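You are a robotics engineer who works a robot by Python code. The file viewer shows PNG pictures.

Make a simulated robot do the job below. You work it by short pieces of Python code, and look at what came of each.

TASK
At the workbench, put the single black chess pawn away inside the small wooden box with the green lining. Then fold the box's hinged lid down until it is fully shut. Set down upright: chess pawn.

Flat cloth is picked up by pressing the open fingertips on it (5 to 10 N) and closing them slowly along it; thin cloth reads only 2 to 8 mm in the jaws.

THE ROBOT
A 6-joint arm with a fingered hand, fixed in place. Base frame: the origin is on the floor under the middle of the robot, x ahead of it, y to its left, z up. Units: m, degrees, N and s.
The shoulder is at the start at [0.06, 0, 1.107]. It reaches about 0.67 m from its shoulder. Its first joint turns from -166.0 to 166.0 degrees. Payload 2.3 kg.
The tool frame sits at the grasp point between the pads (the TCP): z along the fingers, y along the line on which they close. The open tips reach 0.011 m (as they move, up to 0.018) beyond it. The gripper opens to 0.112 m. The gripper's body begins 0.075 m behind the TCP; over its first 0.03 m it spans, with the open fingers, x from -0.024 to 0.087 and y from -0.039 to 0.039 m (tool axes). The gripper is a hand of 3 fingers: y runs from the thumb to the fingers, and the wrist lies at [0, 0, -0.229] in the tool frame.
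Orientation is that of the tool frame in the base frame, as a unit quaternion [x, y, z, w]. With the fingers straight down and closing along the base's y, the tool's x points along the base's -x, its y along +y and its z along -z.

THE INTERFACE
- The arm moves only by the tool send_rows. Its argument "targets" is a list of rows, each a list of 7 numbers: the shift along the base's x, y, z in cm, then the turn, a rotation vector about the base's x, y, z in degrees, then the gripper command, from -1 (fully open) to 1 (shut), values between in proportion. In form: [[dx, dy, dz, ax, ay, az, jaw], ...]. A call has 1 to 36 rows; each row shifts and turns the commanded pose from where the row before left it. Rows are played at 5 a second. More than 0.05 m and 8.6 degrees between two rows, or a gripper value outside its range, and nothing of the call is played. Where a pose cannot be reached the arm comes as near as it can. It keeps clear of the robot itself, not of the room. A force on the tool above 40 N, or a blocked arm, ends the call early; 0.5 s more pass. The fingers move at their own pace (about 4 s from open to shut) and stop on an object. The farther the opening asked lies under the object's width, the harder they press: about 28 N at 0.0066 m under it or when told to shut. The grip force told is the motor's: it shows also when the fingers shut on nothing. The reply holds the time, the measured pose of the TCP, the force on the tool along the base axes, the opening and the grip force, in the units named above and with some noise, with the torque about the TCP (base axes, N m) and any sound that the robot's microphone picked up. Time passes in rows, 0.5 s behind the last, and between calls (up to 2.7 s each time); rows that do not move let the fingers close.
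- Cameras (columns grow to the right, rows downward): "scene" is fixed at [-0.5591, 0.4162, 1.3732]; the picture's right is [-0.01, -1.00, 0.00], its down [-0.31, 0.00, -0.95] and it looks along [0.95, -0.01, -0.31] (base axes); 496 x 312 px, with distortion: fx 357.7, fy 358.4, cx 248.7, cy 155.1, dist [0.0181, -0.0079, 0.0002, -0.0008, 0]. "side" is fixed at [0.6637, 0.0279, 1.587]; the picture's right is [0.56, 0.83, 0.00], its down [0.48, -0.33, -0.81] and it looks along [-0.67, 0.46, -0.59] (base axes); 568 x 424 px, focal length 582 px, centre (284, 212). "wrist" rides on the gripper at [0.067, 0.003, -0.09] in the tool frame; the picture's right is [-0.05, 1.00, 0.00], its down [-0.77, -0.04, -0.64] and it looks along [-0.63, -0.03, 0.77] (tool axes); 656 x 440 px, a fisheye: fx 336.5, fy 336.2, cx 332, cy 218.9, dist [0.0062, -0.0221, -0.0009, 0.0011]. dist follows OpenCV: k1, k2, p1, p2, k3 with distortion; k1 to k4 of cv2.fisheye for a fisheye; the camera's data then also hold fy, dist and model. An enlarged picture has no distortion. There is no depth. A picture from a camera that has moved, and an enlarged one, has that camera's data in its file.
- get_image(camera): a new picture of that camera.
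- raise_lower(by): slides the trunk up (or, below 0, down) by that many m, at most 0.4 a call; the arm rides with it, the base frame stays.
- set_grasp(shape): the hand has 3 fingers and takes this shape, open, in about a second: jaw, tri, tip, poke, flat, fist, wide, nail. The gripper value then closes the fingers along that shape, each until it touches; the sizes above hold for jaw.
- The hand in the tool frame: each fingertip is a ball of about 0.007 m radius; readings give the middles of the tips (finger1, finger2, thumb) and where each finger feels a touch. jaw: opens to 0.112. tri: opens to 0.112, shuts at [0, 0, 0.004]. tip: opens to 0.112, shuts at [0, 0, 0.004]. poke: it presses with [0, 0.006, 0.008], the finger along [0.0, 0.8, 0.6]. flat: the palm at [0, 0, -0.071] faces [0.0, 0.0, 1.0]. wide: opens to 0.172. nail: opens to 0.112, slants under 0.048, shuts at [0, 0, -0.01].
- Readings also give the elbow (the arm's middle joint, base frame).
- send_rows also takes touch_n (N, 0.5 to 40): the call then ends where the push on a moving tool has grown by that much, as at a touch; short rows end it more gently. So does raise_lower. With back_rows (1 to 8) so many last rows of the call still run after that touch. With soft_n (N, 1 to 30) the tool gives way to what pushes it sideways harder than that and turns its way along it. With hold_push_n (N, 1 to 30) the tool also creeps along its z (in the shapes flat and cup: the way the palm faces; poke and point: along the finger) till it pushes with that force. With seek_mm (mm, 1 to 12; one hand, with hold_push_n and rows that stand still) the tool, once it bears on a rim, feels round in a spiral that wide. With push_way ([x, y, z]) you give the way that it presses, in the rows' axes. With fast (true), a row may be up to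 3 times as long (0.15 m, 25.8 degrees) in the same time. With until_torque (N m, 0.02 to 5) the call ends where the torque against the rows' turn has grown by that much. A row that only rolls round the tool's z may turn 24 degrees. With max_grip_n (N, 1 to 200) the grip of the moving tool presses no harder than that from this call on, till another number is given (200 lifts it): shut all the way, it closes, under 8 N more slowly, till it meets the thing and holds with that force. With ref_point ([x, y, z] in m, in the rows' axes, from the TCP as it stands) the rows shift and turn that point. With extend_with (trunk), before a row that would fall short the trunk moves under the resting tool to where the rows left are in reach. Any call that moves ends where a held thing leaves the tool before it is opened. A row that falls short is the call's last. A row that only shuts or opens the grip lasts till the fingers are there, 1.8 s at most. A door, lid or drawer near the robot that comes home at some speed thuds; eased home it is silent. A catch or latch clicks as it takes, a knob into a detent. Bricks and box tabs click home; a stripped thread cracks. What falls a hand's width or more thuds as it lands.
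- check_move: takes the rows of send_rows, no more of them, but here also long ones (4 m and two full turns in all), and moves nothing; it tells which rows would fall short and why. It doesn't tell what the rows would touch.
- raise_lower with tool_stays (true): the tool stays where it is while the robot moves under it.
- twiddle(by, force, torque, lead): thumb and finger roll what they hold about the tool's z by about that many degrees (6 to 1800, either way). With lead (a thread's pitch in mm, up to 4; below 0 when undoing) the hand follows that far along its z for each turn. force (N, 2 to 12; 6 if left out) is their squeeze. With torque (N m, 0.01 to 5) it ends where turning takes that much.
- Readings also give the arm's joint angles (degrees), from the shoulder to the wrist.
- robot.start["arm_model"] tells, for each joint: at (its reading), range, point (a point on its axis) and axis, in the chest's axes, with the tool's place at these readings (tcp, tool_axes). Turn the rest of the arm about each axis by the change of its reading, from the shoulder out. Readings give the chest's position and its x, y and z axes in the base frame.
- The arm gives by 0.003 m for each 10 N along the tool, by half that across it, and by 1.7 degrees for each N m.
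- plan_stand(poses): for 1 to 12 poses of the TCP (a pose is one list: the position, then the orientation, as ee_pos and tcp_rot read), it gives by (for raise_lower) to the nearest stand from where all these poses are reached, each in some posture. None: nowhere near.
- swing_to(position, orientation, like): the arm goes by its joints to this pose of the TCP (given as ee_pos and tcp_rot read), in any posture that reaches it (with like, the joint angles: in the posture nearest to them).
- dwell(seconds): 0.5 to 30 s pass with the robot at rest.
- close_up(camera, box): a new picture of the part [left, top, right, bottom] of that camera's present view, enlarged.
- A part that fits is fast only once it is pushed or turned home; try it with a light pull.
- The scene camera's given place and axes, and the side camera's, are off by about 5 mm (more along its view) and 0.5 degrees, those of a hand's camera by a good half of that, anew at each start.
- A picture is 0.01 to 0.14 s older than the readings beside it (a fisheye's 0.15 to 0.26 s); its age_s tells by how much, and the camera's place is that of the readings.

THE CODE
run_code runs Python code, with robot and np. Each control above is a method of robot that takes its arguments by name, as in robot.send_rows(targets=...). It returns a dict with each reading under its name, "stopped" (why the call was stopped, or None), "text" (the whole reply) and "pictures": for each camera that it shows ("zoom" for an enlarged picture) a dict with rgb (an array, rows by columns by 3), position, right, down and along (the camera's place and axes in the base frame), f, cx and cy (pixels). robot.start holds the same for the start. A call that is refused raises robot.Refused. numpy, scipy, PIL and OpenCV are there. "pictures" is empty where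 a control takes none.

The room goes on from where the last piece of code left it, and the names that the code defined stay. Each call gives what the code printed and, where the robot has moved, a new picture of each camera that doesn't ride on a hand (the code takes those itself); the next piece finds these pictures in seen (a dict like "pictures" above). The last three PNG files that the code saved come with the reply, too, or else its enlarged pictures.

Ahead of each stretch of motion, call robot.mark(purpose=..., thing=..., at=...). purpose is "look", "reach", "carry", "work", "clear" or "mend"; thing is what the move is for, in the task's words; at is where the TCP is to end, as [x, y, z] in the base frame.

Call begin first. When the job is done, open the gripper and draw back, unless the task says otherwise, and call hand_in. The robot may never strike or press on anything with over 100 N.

Request:
begin()

```text
The code runs in /workdir/runs/start0.
time: 0.0
ee_pos: [0.0938, 0.2184, 1.2302]
tcp_rot: [0.001, 1.0, 0.002, 0.0]
ft_force: [-0.5, -0.2, -0.8]
wrist_torque: [-0.02, 0.0, -0.01]
opening: 0.112
gripper_force: 0.0
shape: jaw
fingertips: [[0.0096, 0.0624, 0.0054], [-0.0093, 0.062, 0.0047], [0.0003, -0.0632, 0.0047]]
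joint angles: [-80.5, 4.2, 0.0, 57.5, -74.0, 163.8, -83.5]
elbow: [0.0696, 0.0458, 1.332]
trunk travel left (down, up): [-0.462, 0.128]
chest position: [-0.0011, 0.0016, 1.1074]
chest axes: [[1.0, -0.0002, 0.0011], [0.0002, 1.0, -0.0018], [-0.0011, 0.0018, 1.0]]
at 0 s; pictures: scene, side
```

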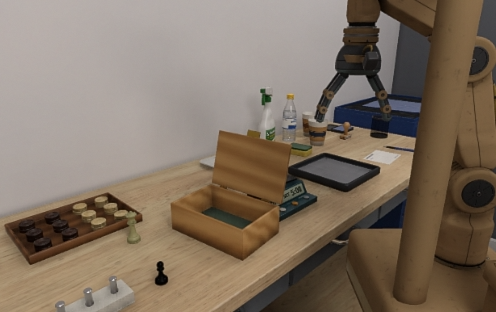

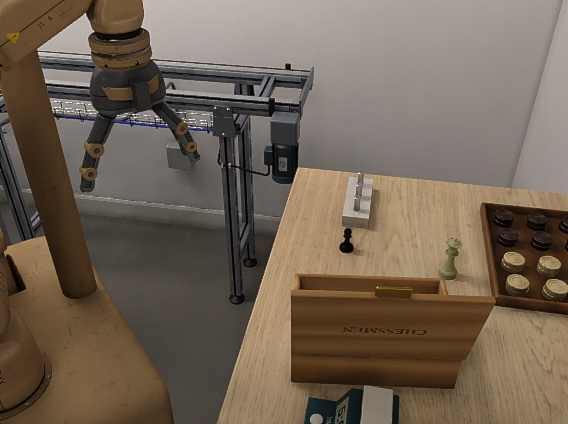

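```python
import json
from PIL import Image
s=robot.start
for k,v in s.items():
    if k!='pictures': print(k, v)
for k,p in s['pictures'].items():
    print(k,{a:b for a,b in p.items() if a!='rgb'})
def save(p,name,scale=1):
    im=Image.fromarray(np.array(p['rgb']).astype('uint8'))
    if scale!=1: im=im.resize((int(im.width*scale),int(im.height*scale)),Image.LANCZOS)
    im.save(name)
z1=robot.close_up(camera='scene',box=[150,115,330,275])['pictures']['zoom']; save(z1,'z1.png')
z2=robot.close_up(camera='side',box=[270,215,510,400])['pictures']['zoom']; save(z2,'z2.png')
w0=robot.get_image(camera='wrist')['pictures']['wrist']; save(w0,'w0.png')
for p in (z1,z2,w0): print(p['rgb'].shape,{a:b for a,b in p.items() if a!='rgb'})
```

```text
stopped None
text time: 0.0
ee_pos: [0.0938, 0.2184, 1.2302]
tcp_rot: [0.001, 1.0, 0.002, 0.0]
ft_force: [-0.5, -0.2, -0.8]
wrist_torque: [-0.02, 0.0, -0.01]
opening: 0.112
gripper_force: 0.0
shape: jaw
fingertips: [[0.0096, 0.0624, 0.0054], [-0.0093, 0.062, 0.0047], [0.0003, -0.0632, 0.0047]]
joint angles: [-80.5, 4.2, 0.0, 57.5, -74.0, 163.8, -83.5]
elbow: [0.0696, 0.0458, 1.332]
trunk travel left (down, up): [-0.462, 0.128]
chest position: [-0.0011, 0.0016, 1.1074]
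chest axes: [[1.0, -0.0002, 0.0011], [0.0002, 1.0, -0.0018], [-0.0011, 0.0018, 1.0]]
time 0.0
ee_pos [0.0938, 0.2184, 1.2302]
tcp_rot [0.001, 1.0, 0.002, 0.0]
ft_force [-0.5, -0.2, -0.8]
wrist_torque [-0.02, 0.0, -0.01]
opening 0.112
gripper_force 0.0
shape jaw
fingertips [[0.0096, 0.0624, 0.0054], [-0.0093, 0.062, 0.0047], [0.0003, -0.0632, 0.0047]]
joint angles [-80.5, 4.2, 0.0, 57.5, -74.0, 163.8, -83.5]
elbow [0.0696, 0.0458, 1.332]
trunk travel left (down, up) [-0.462, 0.128]
chest position [-0.0011, 0.0016, 1.1074]
chest axes [[1.0, -0.0002, 0.0011], [0.0002, 1.0, -0.0018], [-0.0011, 0.0018, 1.0]]
arm_model {'at': [-80.47, 4.21, 0.0, 57.52, -73.97, 163.83, -83.48], 'range': [[-164.0, 164.0], [-84.0, 118.0], [0.0, 0.0], [2.0, 147.0], [-164.0, 164.0], [-164.0, 164.0], [-172.0, 172.0]], 'point': [[0.0611, -0.0017, -0.1412], [0.0613, -0.002, 0.0], [0.0622, 0.0029, 0.0685], [0.0693, 0.0437, 0.2261], [0.0768, 0.0883, 0.2846], [0.0978, 0.2129, 0.3528], [0.0976, 0.2134, 0.2828]], 'axis': [[-0.0011, 0.0018, -1.0], [-0.9862, 0.1655, 0.0014], [0.0, 0.0, 0.0], [-0.9862, 0.1655, 0.0014], [0.1463, 0.8677, 0.475], [-0.0982, 0.8636, -0.4945], [-0.0031, 0.0063, -1.0]], 'slides': [False, False, False, False, False, False, False], 'tcp': [0.0971, 0.2144, 0.1241], 'tool_axes': [[-1.0, 0.0019, 0.0031], [0.0019, 1.0, 0.0063], [-0.0031, 0.0063, -1.0]]}
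scene {'position': array([-0.5591,  0.4162,  1.3732]), 'right': array([-0.0082, -1.    ,  0.    ]), 'down': array([-0.3138,  0.0026, -0.9495]), 'along': array([ 0.9495, -0.0078, -0.3138]), 'f': 357.7, 'cx': 248.7, 'cy': 155.1, 'fy': 358.4, 'dist': array([ 0.0181, -0.0079,  0.0002, -0.0008,  0.    ]), 'model': 'radial', 'age_s': 0.02}
wrist {'position': array([0.0267, 0.2219, 1.3208]), 'right': array([0.0488, 0.9988, 0.004 ]), 'down': array([ 0.7717, -0.0403,  0.6347]), 'along': array([ 0.6341, -0.0278, -0.7728]), 'f': 336.5, 'cx': 332.0, 'cy': 218.9, 'fy': 336.2, 'dist': array([ 0.0062, -0.0221, -0.0009,  0.0011]), 'model': 'fisheye', 'age_s': 0.231}
side {'position': array([0.6637, 0.0279, 1.587 ]), 'right': array([0.5631, 0.8264, 0.    ]), 'down': array([ 0.4849, -0.3304, -0.8097]), 'along': array([-0.6692,  0.4559, -0.5868]), 'f': 582.5, 'cx': 284.0, 'cy': 212.0, 'age_s': 0.023}
(312, 496, 3) {'position': array([-0.5591,  0.4162,  1.3732]), 'right': array([-0.0082, -1.    ,  0.    ]), 'down': array([-0.3138,  0.0026, -0.9495]), 'along': array([ 0.9495, -0.0078, -0.3138]), 'f': 699.1, 'cx': 264.7, 'cy': 78.1, 'age_s': 0.02}
(424, 568, 3) {'position': array([0.6637, 0.0279, 1.587 ]), 'right': array([0.5631, 0.8264, 0.    ]), 'down': array([ 0.4849, -0.3304, -0.8097]), 'along': array([-0.6692,  0.4559, -0.5868]), 'f': 1334.9, 'cx': 41.1, 'cy': -6.9, 'age_s': 0.023}
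(440, 656, 3) {'position': array([0.0267, 0.2219, 1.3208]), 'right': array([0.0488, 0.9988, 0.004 ]), 'down': array([ 0.7717, -0.0403,  0.6347]), 'along': array([ 0.6341, -0.0278, -0.7728]), 'f': 336.5, 'cx': 332.0, 'cy': 218.9, 'fy': 336.2, 'dist': array([ 0.0062, -0.0221, -0.0009,  0.0011]), 'model': 'fisheye', 'age_s': 0.231}
at 0 s; pictures: z1.png, z2.png, w0.png
```

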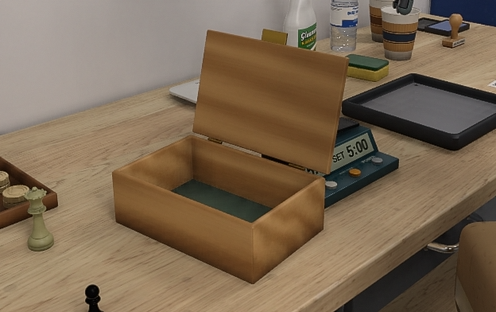

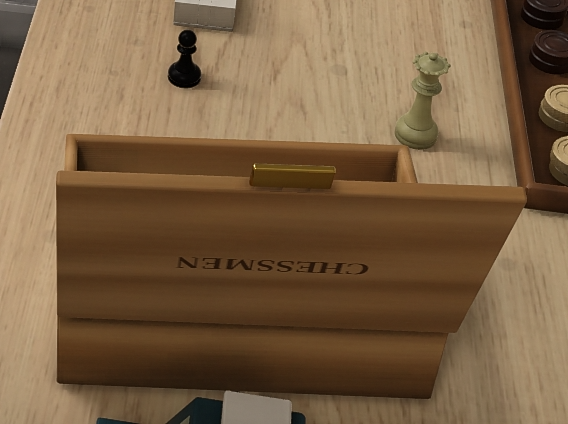

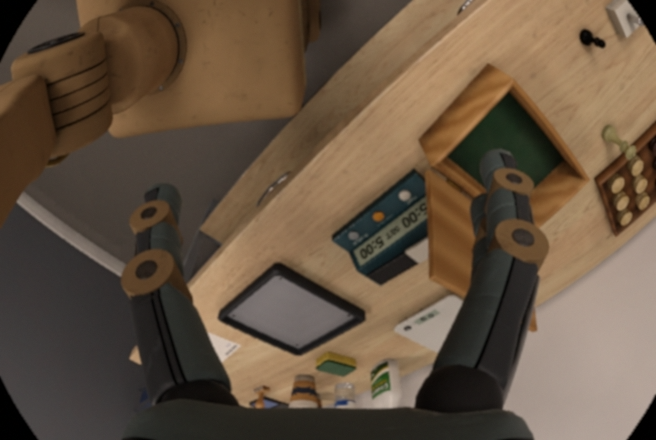

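```python
za=robot.close_up(camera='scene',box=[160,120,300,270])['pictures']['zoom']; save(za,'za.png',2.5)
zb=robot.close_up(camera='side',box=[280,255,505,400])['pictures']['zoom']; save(zb,'zb.png',2)
zc=robot.close_up(camera='wrist',box=[400,10,650,340])['pictures']['zoom']; save(zc,'zc.png',2)
for p in (za,zb,zc): print(p['rgb'].shape,{a:b for a,b in p.items() if a!='rgb'})
```

```text
(312, 496, 3) {'position': array([-0.5591,  0.4162,  1.3732]), 'right': array([-0.0082, -1.    ,  0.    ]), 'down': array([-0.3138,  0.0026, -0.9495]), 'along': array([ 0.9495, -0.0078, -0.3138]), 'f': 745.7, 'cx': 286.7, 'cy': 72.9, 'age_s': 0.02}
(424, 568, 3) {'position': array([0.6637, 0.0279, 1.587 ]), 'right': array([0.5631, 0.8264, 0.    ]), 'down': array([ 0.4849, -0.3304, -0.8097]), 'along': array([-0.6692,  0.4559, -0.5868]), 'f': 1470.4, 'cx': 10.1, 'cy': -79.6, 'age_s': 0.023}
(656, 656, 3) {'position': array([0.0267, 0.2219, 1.3208]), 'right': array([0.0488, 0.9988, 0.004 ]), 'down': array([ 0.7717, -0.0403,  0.6347]), 'along': array([ 0.6341, -0.0278, -0.7728]), 'f': 239.6, 'cx': 141.9, 'cy': 513.8, 'age_s': 0.231}
at 0 s; pictures: za.png, zb.png, zc.png
```

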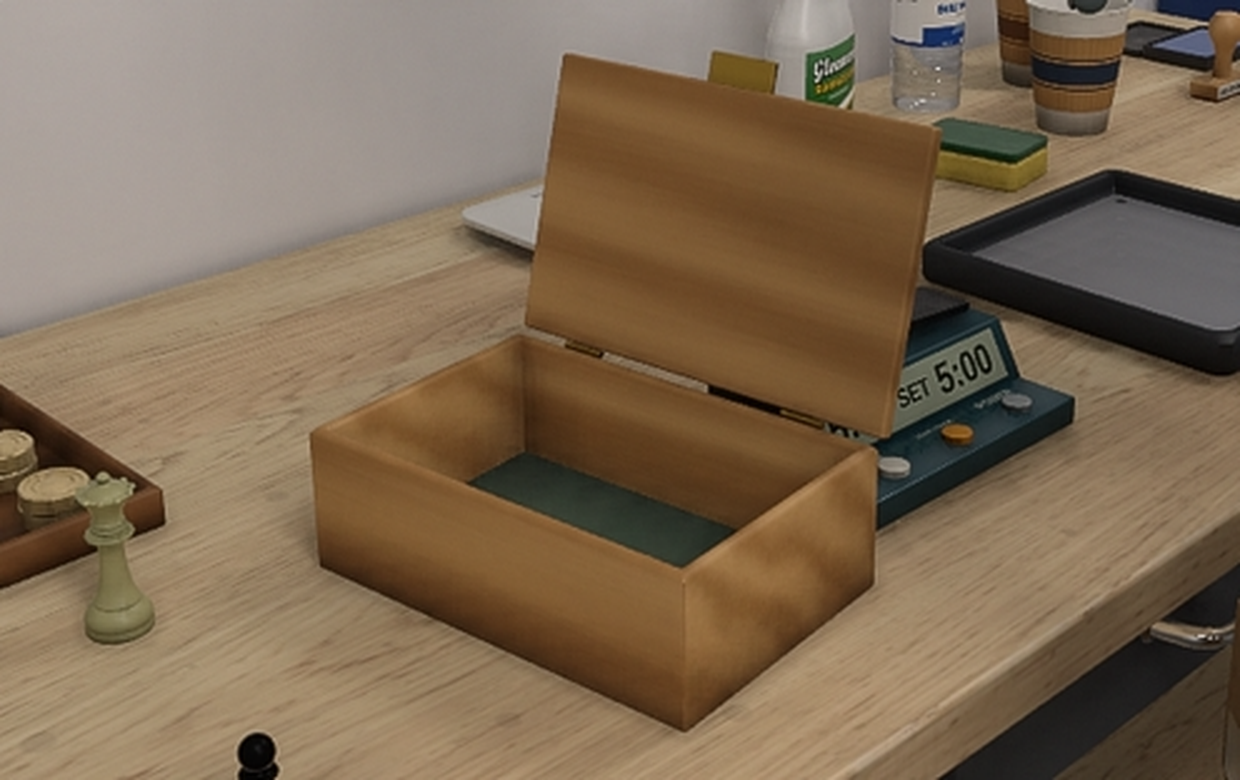

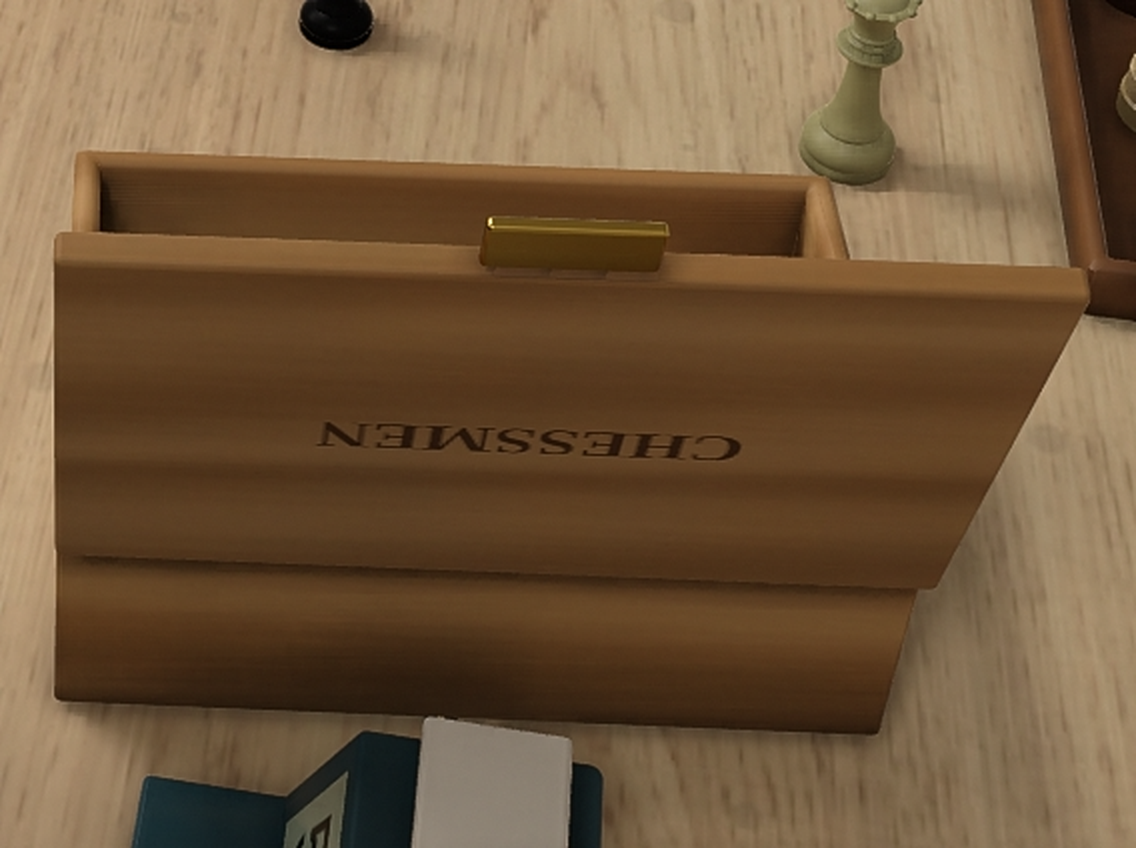

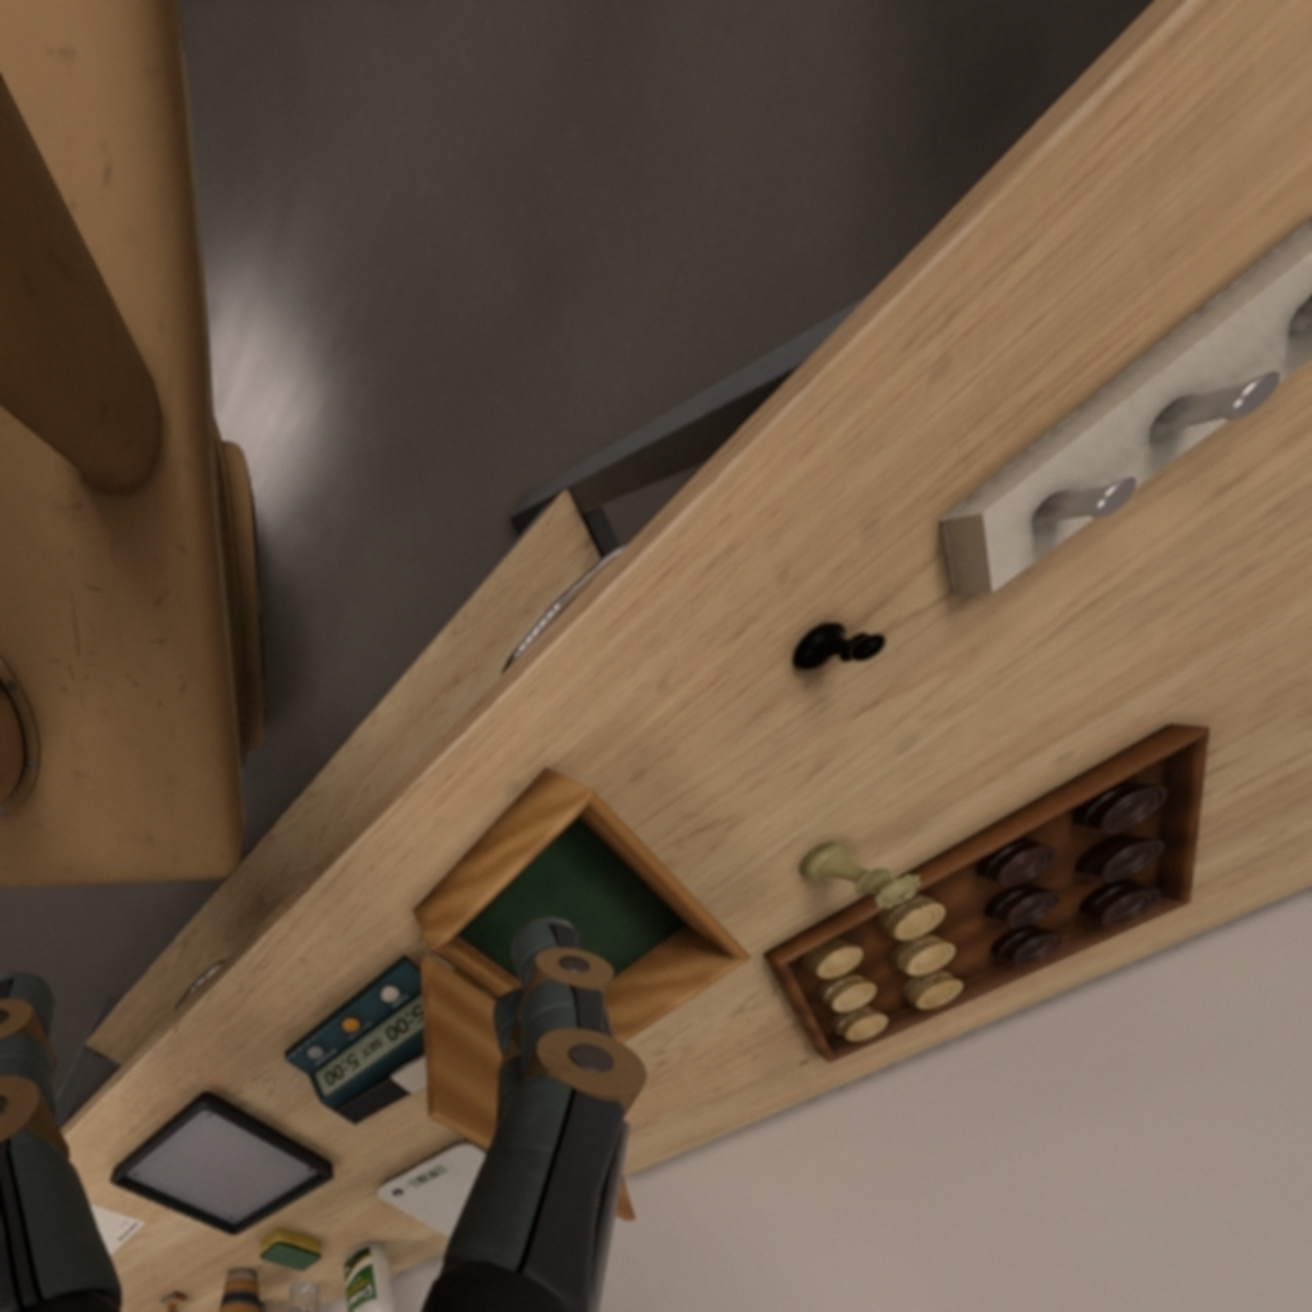

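```python
pa=robot.close_up(camera='scene',box=[130,248,192,298])['pictures']['zoom']; save(pa,'pa.png',2)
pb=robot.close_up(camera='side',box=[310,205,385,275])['pictures']['zoom']; save(pb,'pb.png',2)
pc=robot.close_up(camera='wrist',box=[565,15,620,65])['pictures']['zoom']; save(pc,'pc.png',1)
for p in (pa,pb,pc): print(p['rgb'].shape,{a:b for a,b in p.items() if a!='rgb'})
```

```text
(312, 496, 3) {'position': array([-0.5591,  0.4162,  1.3732]), 'right': array([-0.0082, -1.    ,  0.    ]), 'down': array([-0.3138,  0.0026, -0.9495]), 'along': array([ 0.9495, -0.0078, -0.3138]), 'f': 2239.6, 'cx': 794.5, 'cy': -578.5, 'age_s': 0.02}
(424, 568, 3) {'position': array([0.6637, 0.0279, 1.587 ]), 'right': array([0.5631, 0.8264, 0.    ]), 'down': array([ 0.4849, -0.3304, -0.8097]), 'along': array([-0.6692,  0.4559, -0.5868]), 'f': 3528.1, 'cx': -100.6, 'cy': 42.4, 'age_s': 0.023}
(656, 656, 3) {'position': array([0.0267, 0.2219, 1.3208]), 'right': array([0.0488, 0.9988, 0.004 ]), 'down': array([ 0.7717, -0.0403,  0.6347]), 'along': array([ 0.6341, -0.0278, -0.7728]), 'f': 1140.0, 'cx': -1051.4, 'cy': 1280.3, 'age_s': 0.231}
at 0 s; pictures: pa.png, pb.png, pc.png
```

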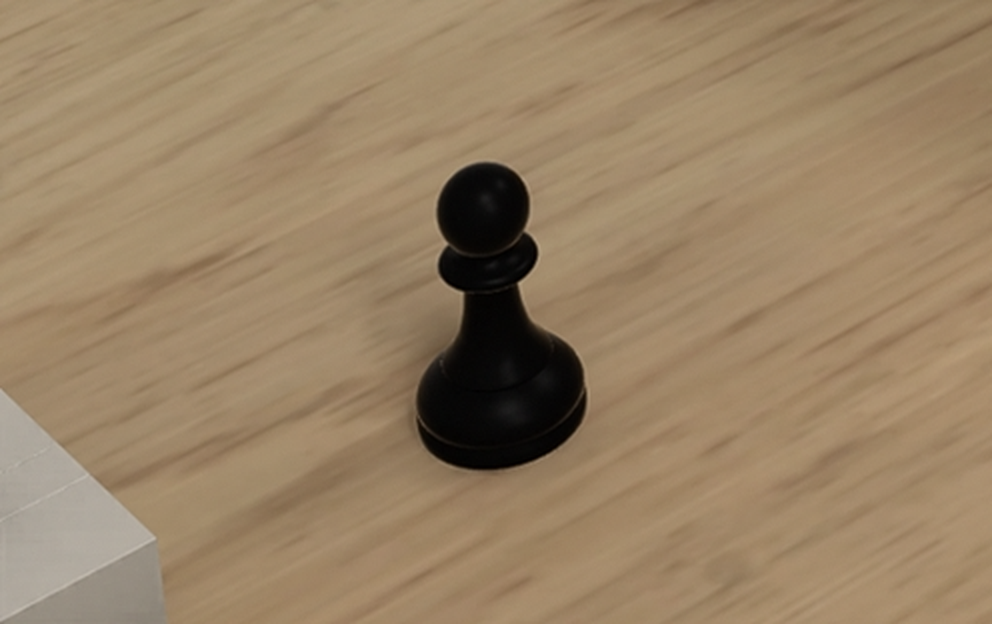

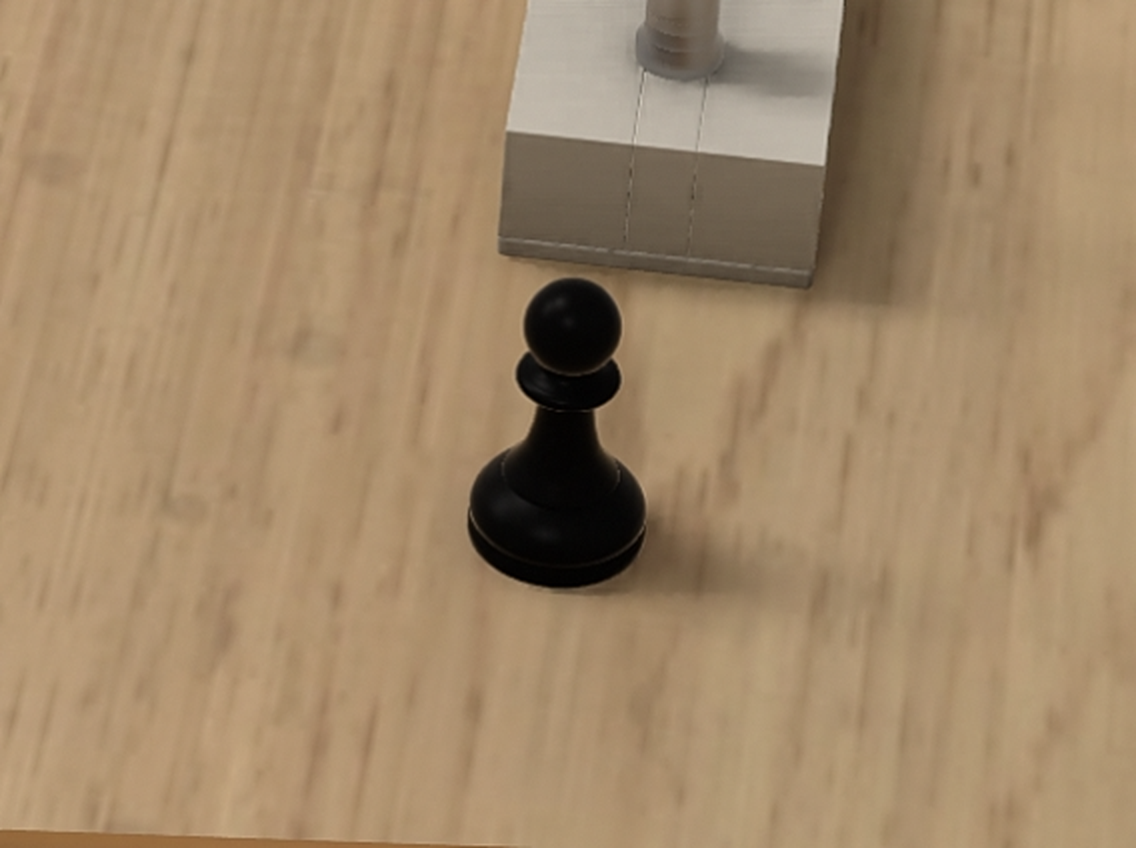

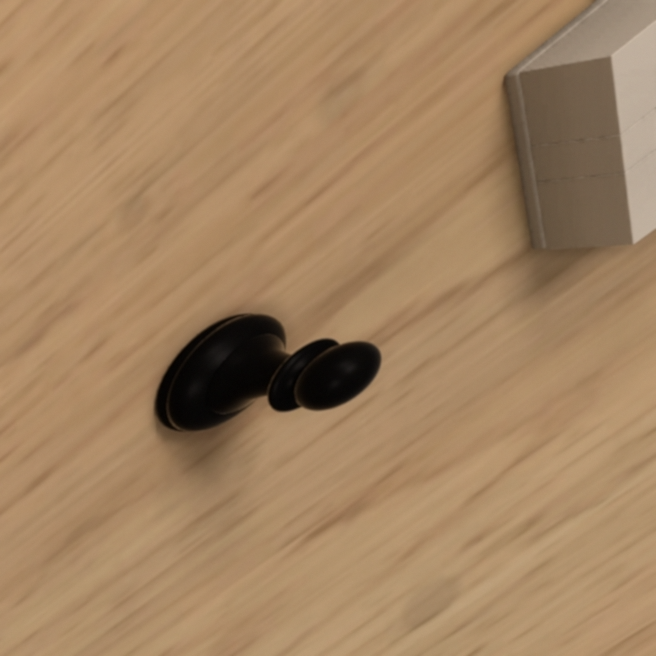

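```python
np.set_printoptions(precision=4,suppress=True)
def ray(p,u,v,s=1):
    u=u/s; v=v/s
    d=np.array(p['along'])+np.array(p['right'])*(u-p['cx'])/p['f']+np.array(p['down'])*(v-p['cy'])/p['f']
    return np.array(p['position']),d/np.linalg.norm(d)
def tri(rs):
    A=np.zeros((3,3));b=np.zeros(3)
    for o,d in rs:
        M=np.eye(3)-np.outer(d,d);A+=M;b+=M@o
    x=np.linalg.solve(A,b)
    return x,[round(1000*np.linalg.norm(np.cross(x-o,d)),1) for o,d in rs]
def proj(p,X,s=1):
    d=np.array(X)-p['position']; z=d@p['along']
    return s*np.array([p['cx']+p['f']*(d@p['right'])/z,p['cy']+p['f']*(d@p['down'])/z])
def onz(r,z):
    o,d=r; return o+d*(z-o[2])/d[2]
obs={
'head':[(pa,483,208,2),(pb,573,326,2),(pc,338,375,1)],
'pbase':[(pa,503,415,2),(pb,557,530,2),(pc,217,373,1)],
'FRtop':[(za,685,571,2.5),(zb,77,151,2),(zc,551,767,2)],
'FLtop':[(za,310,433,2.5),(zb,829,177,2),(zc,750,958,2)],
'BRtop':[(za,877,447,2.5),(zc,414,912,2)],
'BRbot':[(za,874,582,2.5),(zb,55,699,2)],
'lidRin':[(za,934,126,2.5),(zb,56,233,2),(zc,430,1114,2)],
'lidLin':[(za,565,53,2.5),(zb,1085,268,2),(zc,635,1219,2)],
'tabR':[(za,775,62,2.5),(zb,487,217,2)],
'tabL':[(za,712,51,2.5),(zb,668,222,2)],
'blk':[(pa,156,539,2),(pb,507,131,2),(pc,611,56,1)],
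}
for k,v in obs.items():
    print(k,*tri([ray(*a) for a in v]))
    if len(v)==3:
        for i,j in((0,1),(0,2),(1,2)): print('    ',i,j,*tri([ray(*v[i]),ray(*v[j])]))
```

```text
head [0.049  0.5855 0.9451] [np.float64(1.2), np.float64(1.9), np.float64(2.5)]
     0 1 [0.0473 0.5862 0.9459] [np.float64(0.1), np.float64(0.1)]
     0 2 [0.051  0.5866 0.9424] [np.float64(1.0), np.float64(1.0)]
     1 2 [0.0503 0.5824 0.9478] [np.float64(1.7), np.float64(1.7)]
pbase [0.0491 0.5858 0.9066] [np.float64(1.0), np.float64(1.5), np.float64(1.9)]
     0 1 [0.0474 0.5862 0.9069] [np.float64(0.2), np.float64(0.2)]
     0 2 [0.051 0.587 0.904] [np.float64(0.0), np.float64(0.0)]
     1 2 [0.0506 0.5829 0.91  ] [np.float64(0.8), np.float64(0.8)]
FRtop [0.1109 0.4149 0.9756] [np.float64(12.2), np.float64(9.6), np.float64(21.5)]
     0 1 [0.1167 0.4227 0.9815] [np.float64(1.0), np.float64(1.0)]
     0 2 [0.1073 0.4096 0.9771] [np.float64(16.7), np.float64(16.7)]
     1 2 [0.107  0.414  0.9657] [np.float64(15.1), np.float64(15.1)]
FLtop [0.2539 0.6038 0.9781] [np.float64(0.9), np.float64(2.0), np.float64(2.7)]
     0 1 [0.2532 0.6048 0.979 ] [np.float64(0.5), np.float64(0.5)]
     0 2 [0.2559 0.6044 0.976 ] [np.float64(1.5), np.float64(1.5)]
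     1 2 [0.254  0.6028 0.9785] [np.float64(2.3), np.float64(2.3)]
BRtop [0.1977 0.3257 0.9906] [np.float64(13.6), np.float64(13.6)]
BRbot [0.2337 0.3333 0.9076] [np.float64(0.6), np.float64(0.6)]
lidRin [0.2664 0.3068 1.1249] [np.float64(3.2), np.float64(1.5), np.float64(4.6)]
     0 1 [0.2678 0.3082 1.1268] [np.float64(0.7), np.float64(0.7)]
     0 2 [0.2657 0.3061 1.1249] [np.float64(3.9), np.float64(3.9)]
     1 2 [0.2656 0.3061 1.1232] [np.float64(2.9), np.float64(2.9)]
lidLin [0.4051 0.489  1.1249] [np.float64(2.2), np.float64(1.9), np.float64(3.8)]
     0 1 [0.406  0.4893 1.1271] [np.float64(0.2), np.float64(0.2)]
     0 2 [0.4036 0.4878 1.1248] [np.float64(3.0), np.float64(3.0)]
     1 2 [0.4049 0.49   1.123 ] [np.float64(2.7), np.float64(2.7)]
tabR [0.3295 0.3799 1.1415] [np.float64(0.4), np.float64(0.4)]
tabL [0.353  0.4112 1.1414] [np.float64(0.1), np.float64(0.1)]
blk [-0.0091  0.6216  0.9299] [np.float64(1.3), np.float64(2.5), np.float64(3.0)]
     0 1 [-0.0115  0.6222  0.9309] [np.float64(0.3), np.float64(0.3)]
     0 2 [-0.0068  0.6234  0.9264] [np.float64(0.6), np.float64(0.6)]
     1 2 [-0.0065  0.6169  0.9346] [np.float64(1.8), np.float64(1.8)]
at 0 s; pictures: none, as the robot has not moved
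```

```python
ha=robot.close_up(camera='side',box=[50,20,240,205])['pictures']['zoom']; save(ha,'ha.png',2)
hb=robot.close_up(camera='scene',box=[295,0,420,135])['pictures']['zoom']; save(hb,'hb.png',2.5)
tb=robot.close_up(camera='side',box=[360,270,430,315])['pictures']['zoom']; save(tb,'tb.png',2)
for p in (ha,hb,tb): print(p['rgb'].shape,{a:b for a,b in p.items() if a in('f','cx','cy')})
from scipy.spatial.transform import Rotation as Rot, Slerp
am=s['arm_model']
def fk(q,chest=np.array(s['chest position'])):
    R=np.eye(3);t=np.zeros(3);pts=[]
    for i in range(7):
        p=np.array(am['point'][i]);a=np.array(am['axis'][i])
        pts.append(R@p+t)
        if np.linalg.norm(a)<.5: continue
        Ri=Rot.from_rotvec(a/np.linalg.norm(a)*np.radians(q[i]-am['at'][i])).as_matrix()
        t=R@(p-Ri@p)+t; R=R@Ri
    C=np.array(s['chest axes']).T
    return C@(R@np.array(am['tcp'])+t)+chest, C@R@np.array(am['tool_axes']).T, np.array([C@p+chest for p in pts])
print(fk(s['joint angles']))
def toolR(az,tilt,roll=0):
    # z points along azimuth az, tilted from straight down; x (camera side) up/forward
    a=np.radians(az);t=np.radians(tilt)
    f=np.array([np.cos(a),np.sin(a),0]);u=np.array([0,0,1.])
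    z=f*np.sin(t)-u*np.cos(t); x=f*np.cos(t)+u*np.sin(t); y=np.cross(z,x)
    return Rot.from_matrix(np.c_[x,y,z])*Rot.from_euler('z',roll,degrees=True)
for tilt in (0,30,36,38,40,42,45,50):
    r=robot.plan_stand(poses=[[0.049,0.5855,0.943]+list(toolR(91,tilt).as_quat())])
    print(tilt,r['text'])
```

```text
(424, 568, 3) {'f': 1334.9, 'cx': 602.6, 'cy': 440.0}
(312, 496, 3) {'f': 829.6, 'cx': -3.8, 'cy': 357.9}
(424, 568, 3) {'f': 4726.3, 'cx': -616.7, 'cy': -441.2}
(array([0.096 , 0.2162, 1.2313]), array([[-1.    ,  0.0012, -0.001 ],
       [ 0.0012,  1.    ,  0.005 ],
       [ 0.001 ,  0.005 , -1.    ]]), array([[ 0.0602, -0.0004,  0.9663],
       [ 0.0602, -0.0004,  1.1075],
       [ 0.061 ,  0.0046,  1.176 ],
       [ 0.0679,  0.0457,  1.3335],
       [ 0.0753,  0.0903,  1.392 ],
       [ 0.0962,  0.215 ,  1.46  ],
       [ 0.0962,  0.2154,  1.39  ]]))
0 by: None
30 by: None
36 by: None
38 by: None
40 by: None
42 by: None
45 by: None
50 by: 0.0
at 0 s; pictures: scene, side, ha.png, hb.png, tb.png
```

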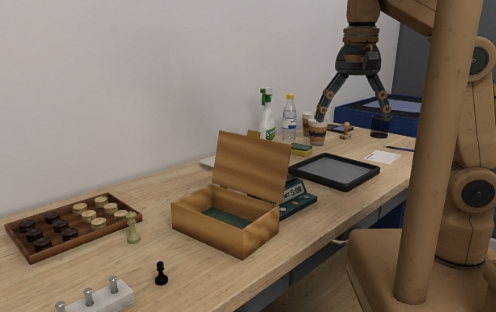

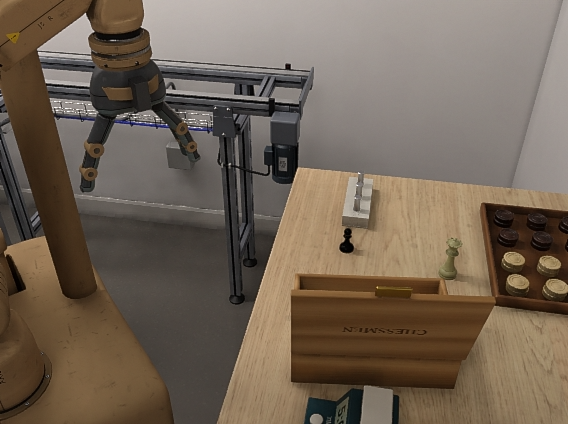

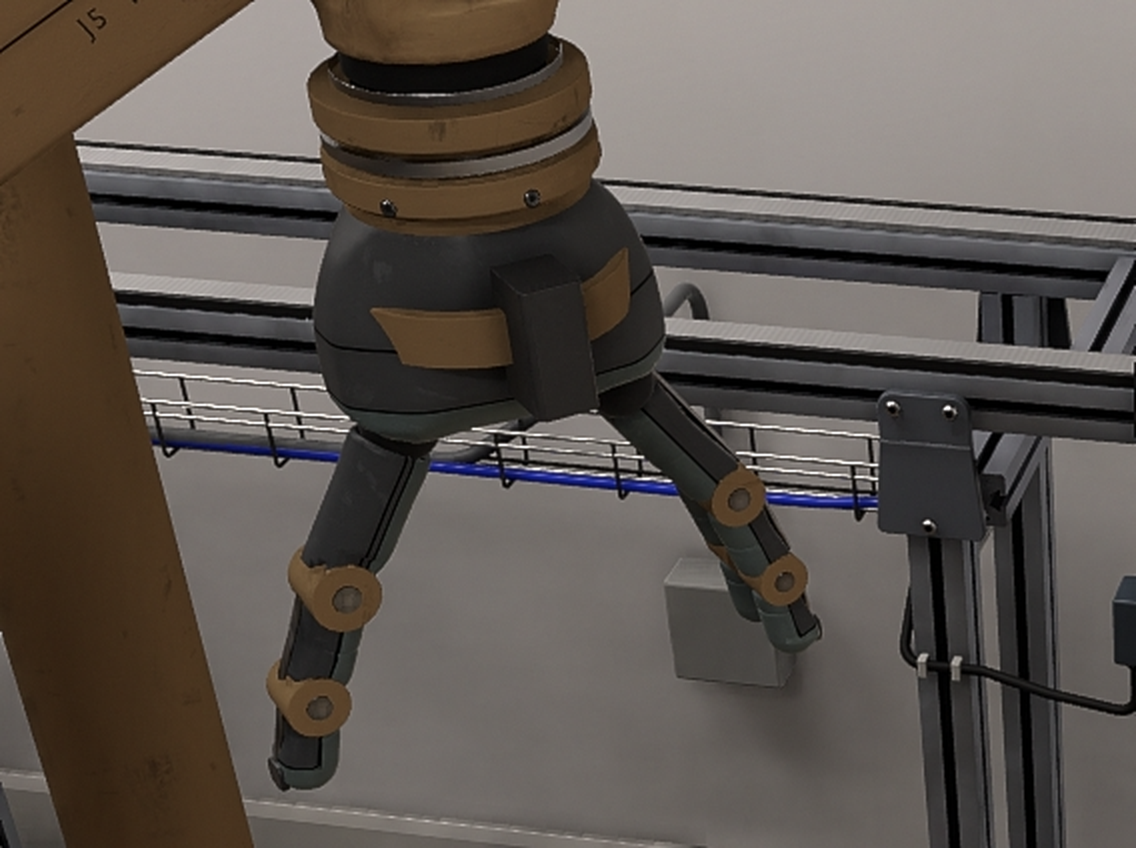

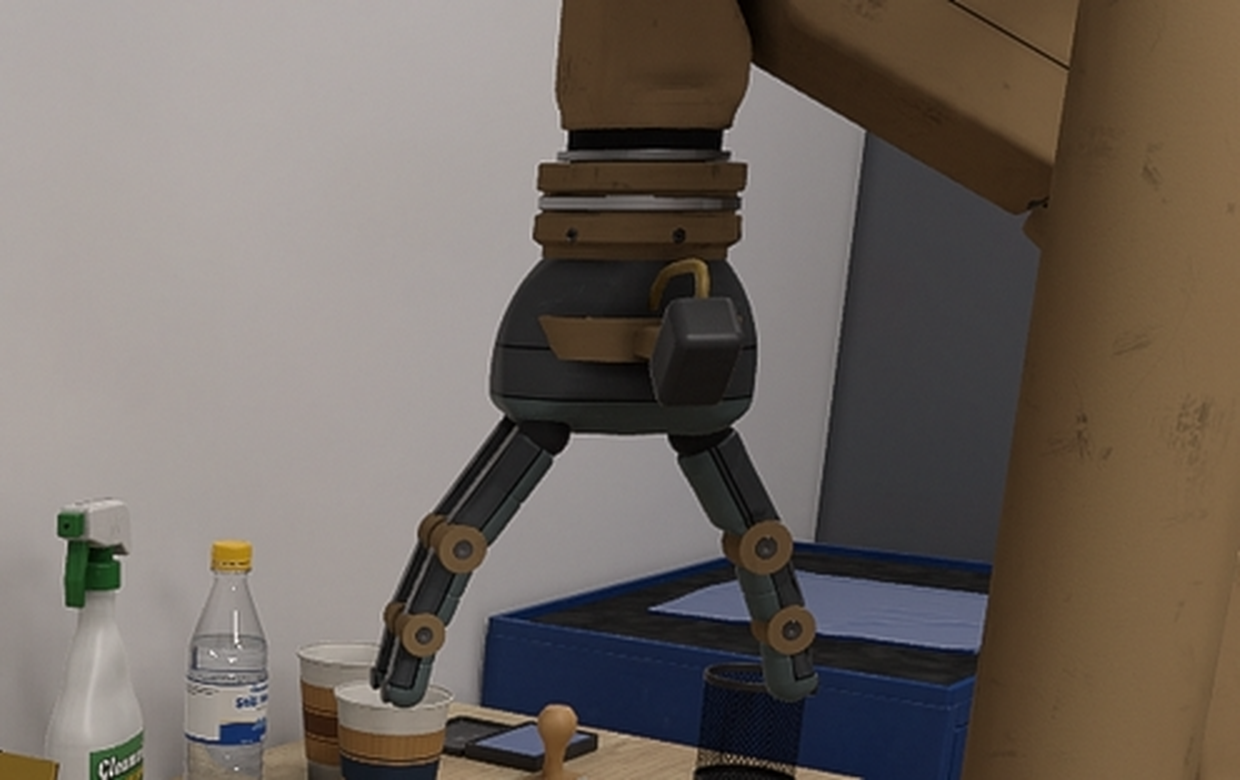

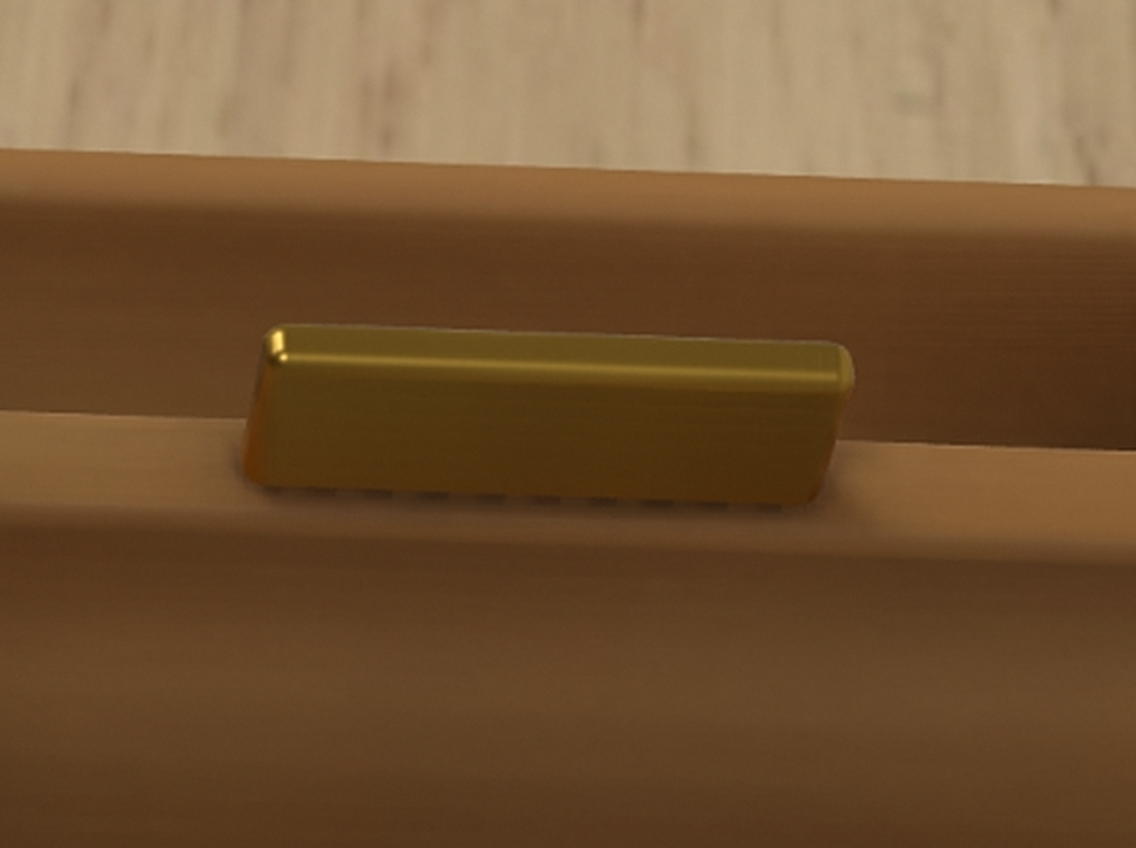

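```python
from scipy.optimize import least_squares
def rows_between(p0,R0,p1,R1,n,jaw):
    dp=(np.array(p1)-np.array(p0))*100/n; rv=(R1*R0.inv()).as_rotvec(degrees=True)/n
    return [list(dp)+list(rv)+[jaw] for _ in range(n)]
P0=np.array(s['ee_pos']);R0=Rot.from_quat(s['tcp_rot'])
for tilt in (38,40,42,44,46,48,50):
    r=robot.check_move(targets=rows_between(P0,R0,[0.049,0.581,0.947],toolR(91,tilt),20,-1))
    print(tilt,r['text'])
print(r.keys())
ia=robot.close_up(camera='scene',box=[165,175,235,235])['pictures']['zoom']; save(ia,'ia.png',2.5)
ib=robot.close_up(camera='scene',box=[225,190,295,265])['pictures']['zoom']; save(ib,'ib.png',2.5)
ic=robot.close_up(camera='wrist',box=[410,55,600,215])['pictures']['zoom']; save(ic,'ic.png',2)
```

```text
38 every row is in reach
fingertips at the last pose, as now bent (base frame): [[0.113, 0.592, 0.948], [0.114, 0.576, 0.936], [-0.011, 0.581, 0.943]]
40 every row is in reach
fingertips at the last pose, as now bent (base frame): [[0.113, 0.591, 0.949], [0.114, 0.576, 0.936], [-0.011, 0.581, 0.943]]
42 every row is in reach
fingertips at the last pose, as now bent (base frame): [[0.113, 0.591, 0.949], [0.114, 0.576, 0.936], [-0.011, 0.581, 0.943]]
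44 every row is in reach
fingertips at the last pose, as now bent (base frame): [[0.113, 0.591, 0.949], [0.114, 0.577, 0.936], [-0.011, 0.581, 0.943]]
46 every row is in reach
fingertips at the last pose, as now bent (base frame): [[0.113, 0.591, 0.95], [0.114, 0.577, 0.936], [-0.011, 0.581, 0.943]]
48 every row is in reach
fingertips at the last pose, as now bent (base frame): [[0.113, 0.591, 0.95], [0.114, 0.578, 0.935], [-0.011, 0.581, 0.943]]
50 every row is in reach
fingertips at the last pose, as now bent (base frame): [[0.113, 0.591, 0.951], [0.114, 0.578, 0.935], [-0.011, 0.581, 0.944]]
dict_keys(['stopped', 'text', 'every row is in reach', 'fingertips at the last pose, as now bent (base frame)', 'pictures'])
at 0 s; pictures: scene, side, ia.png, ib.png, ic.png
```

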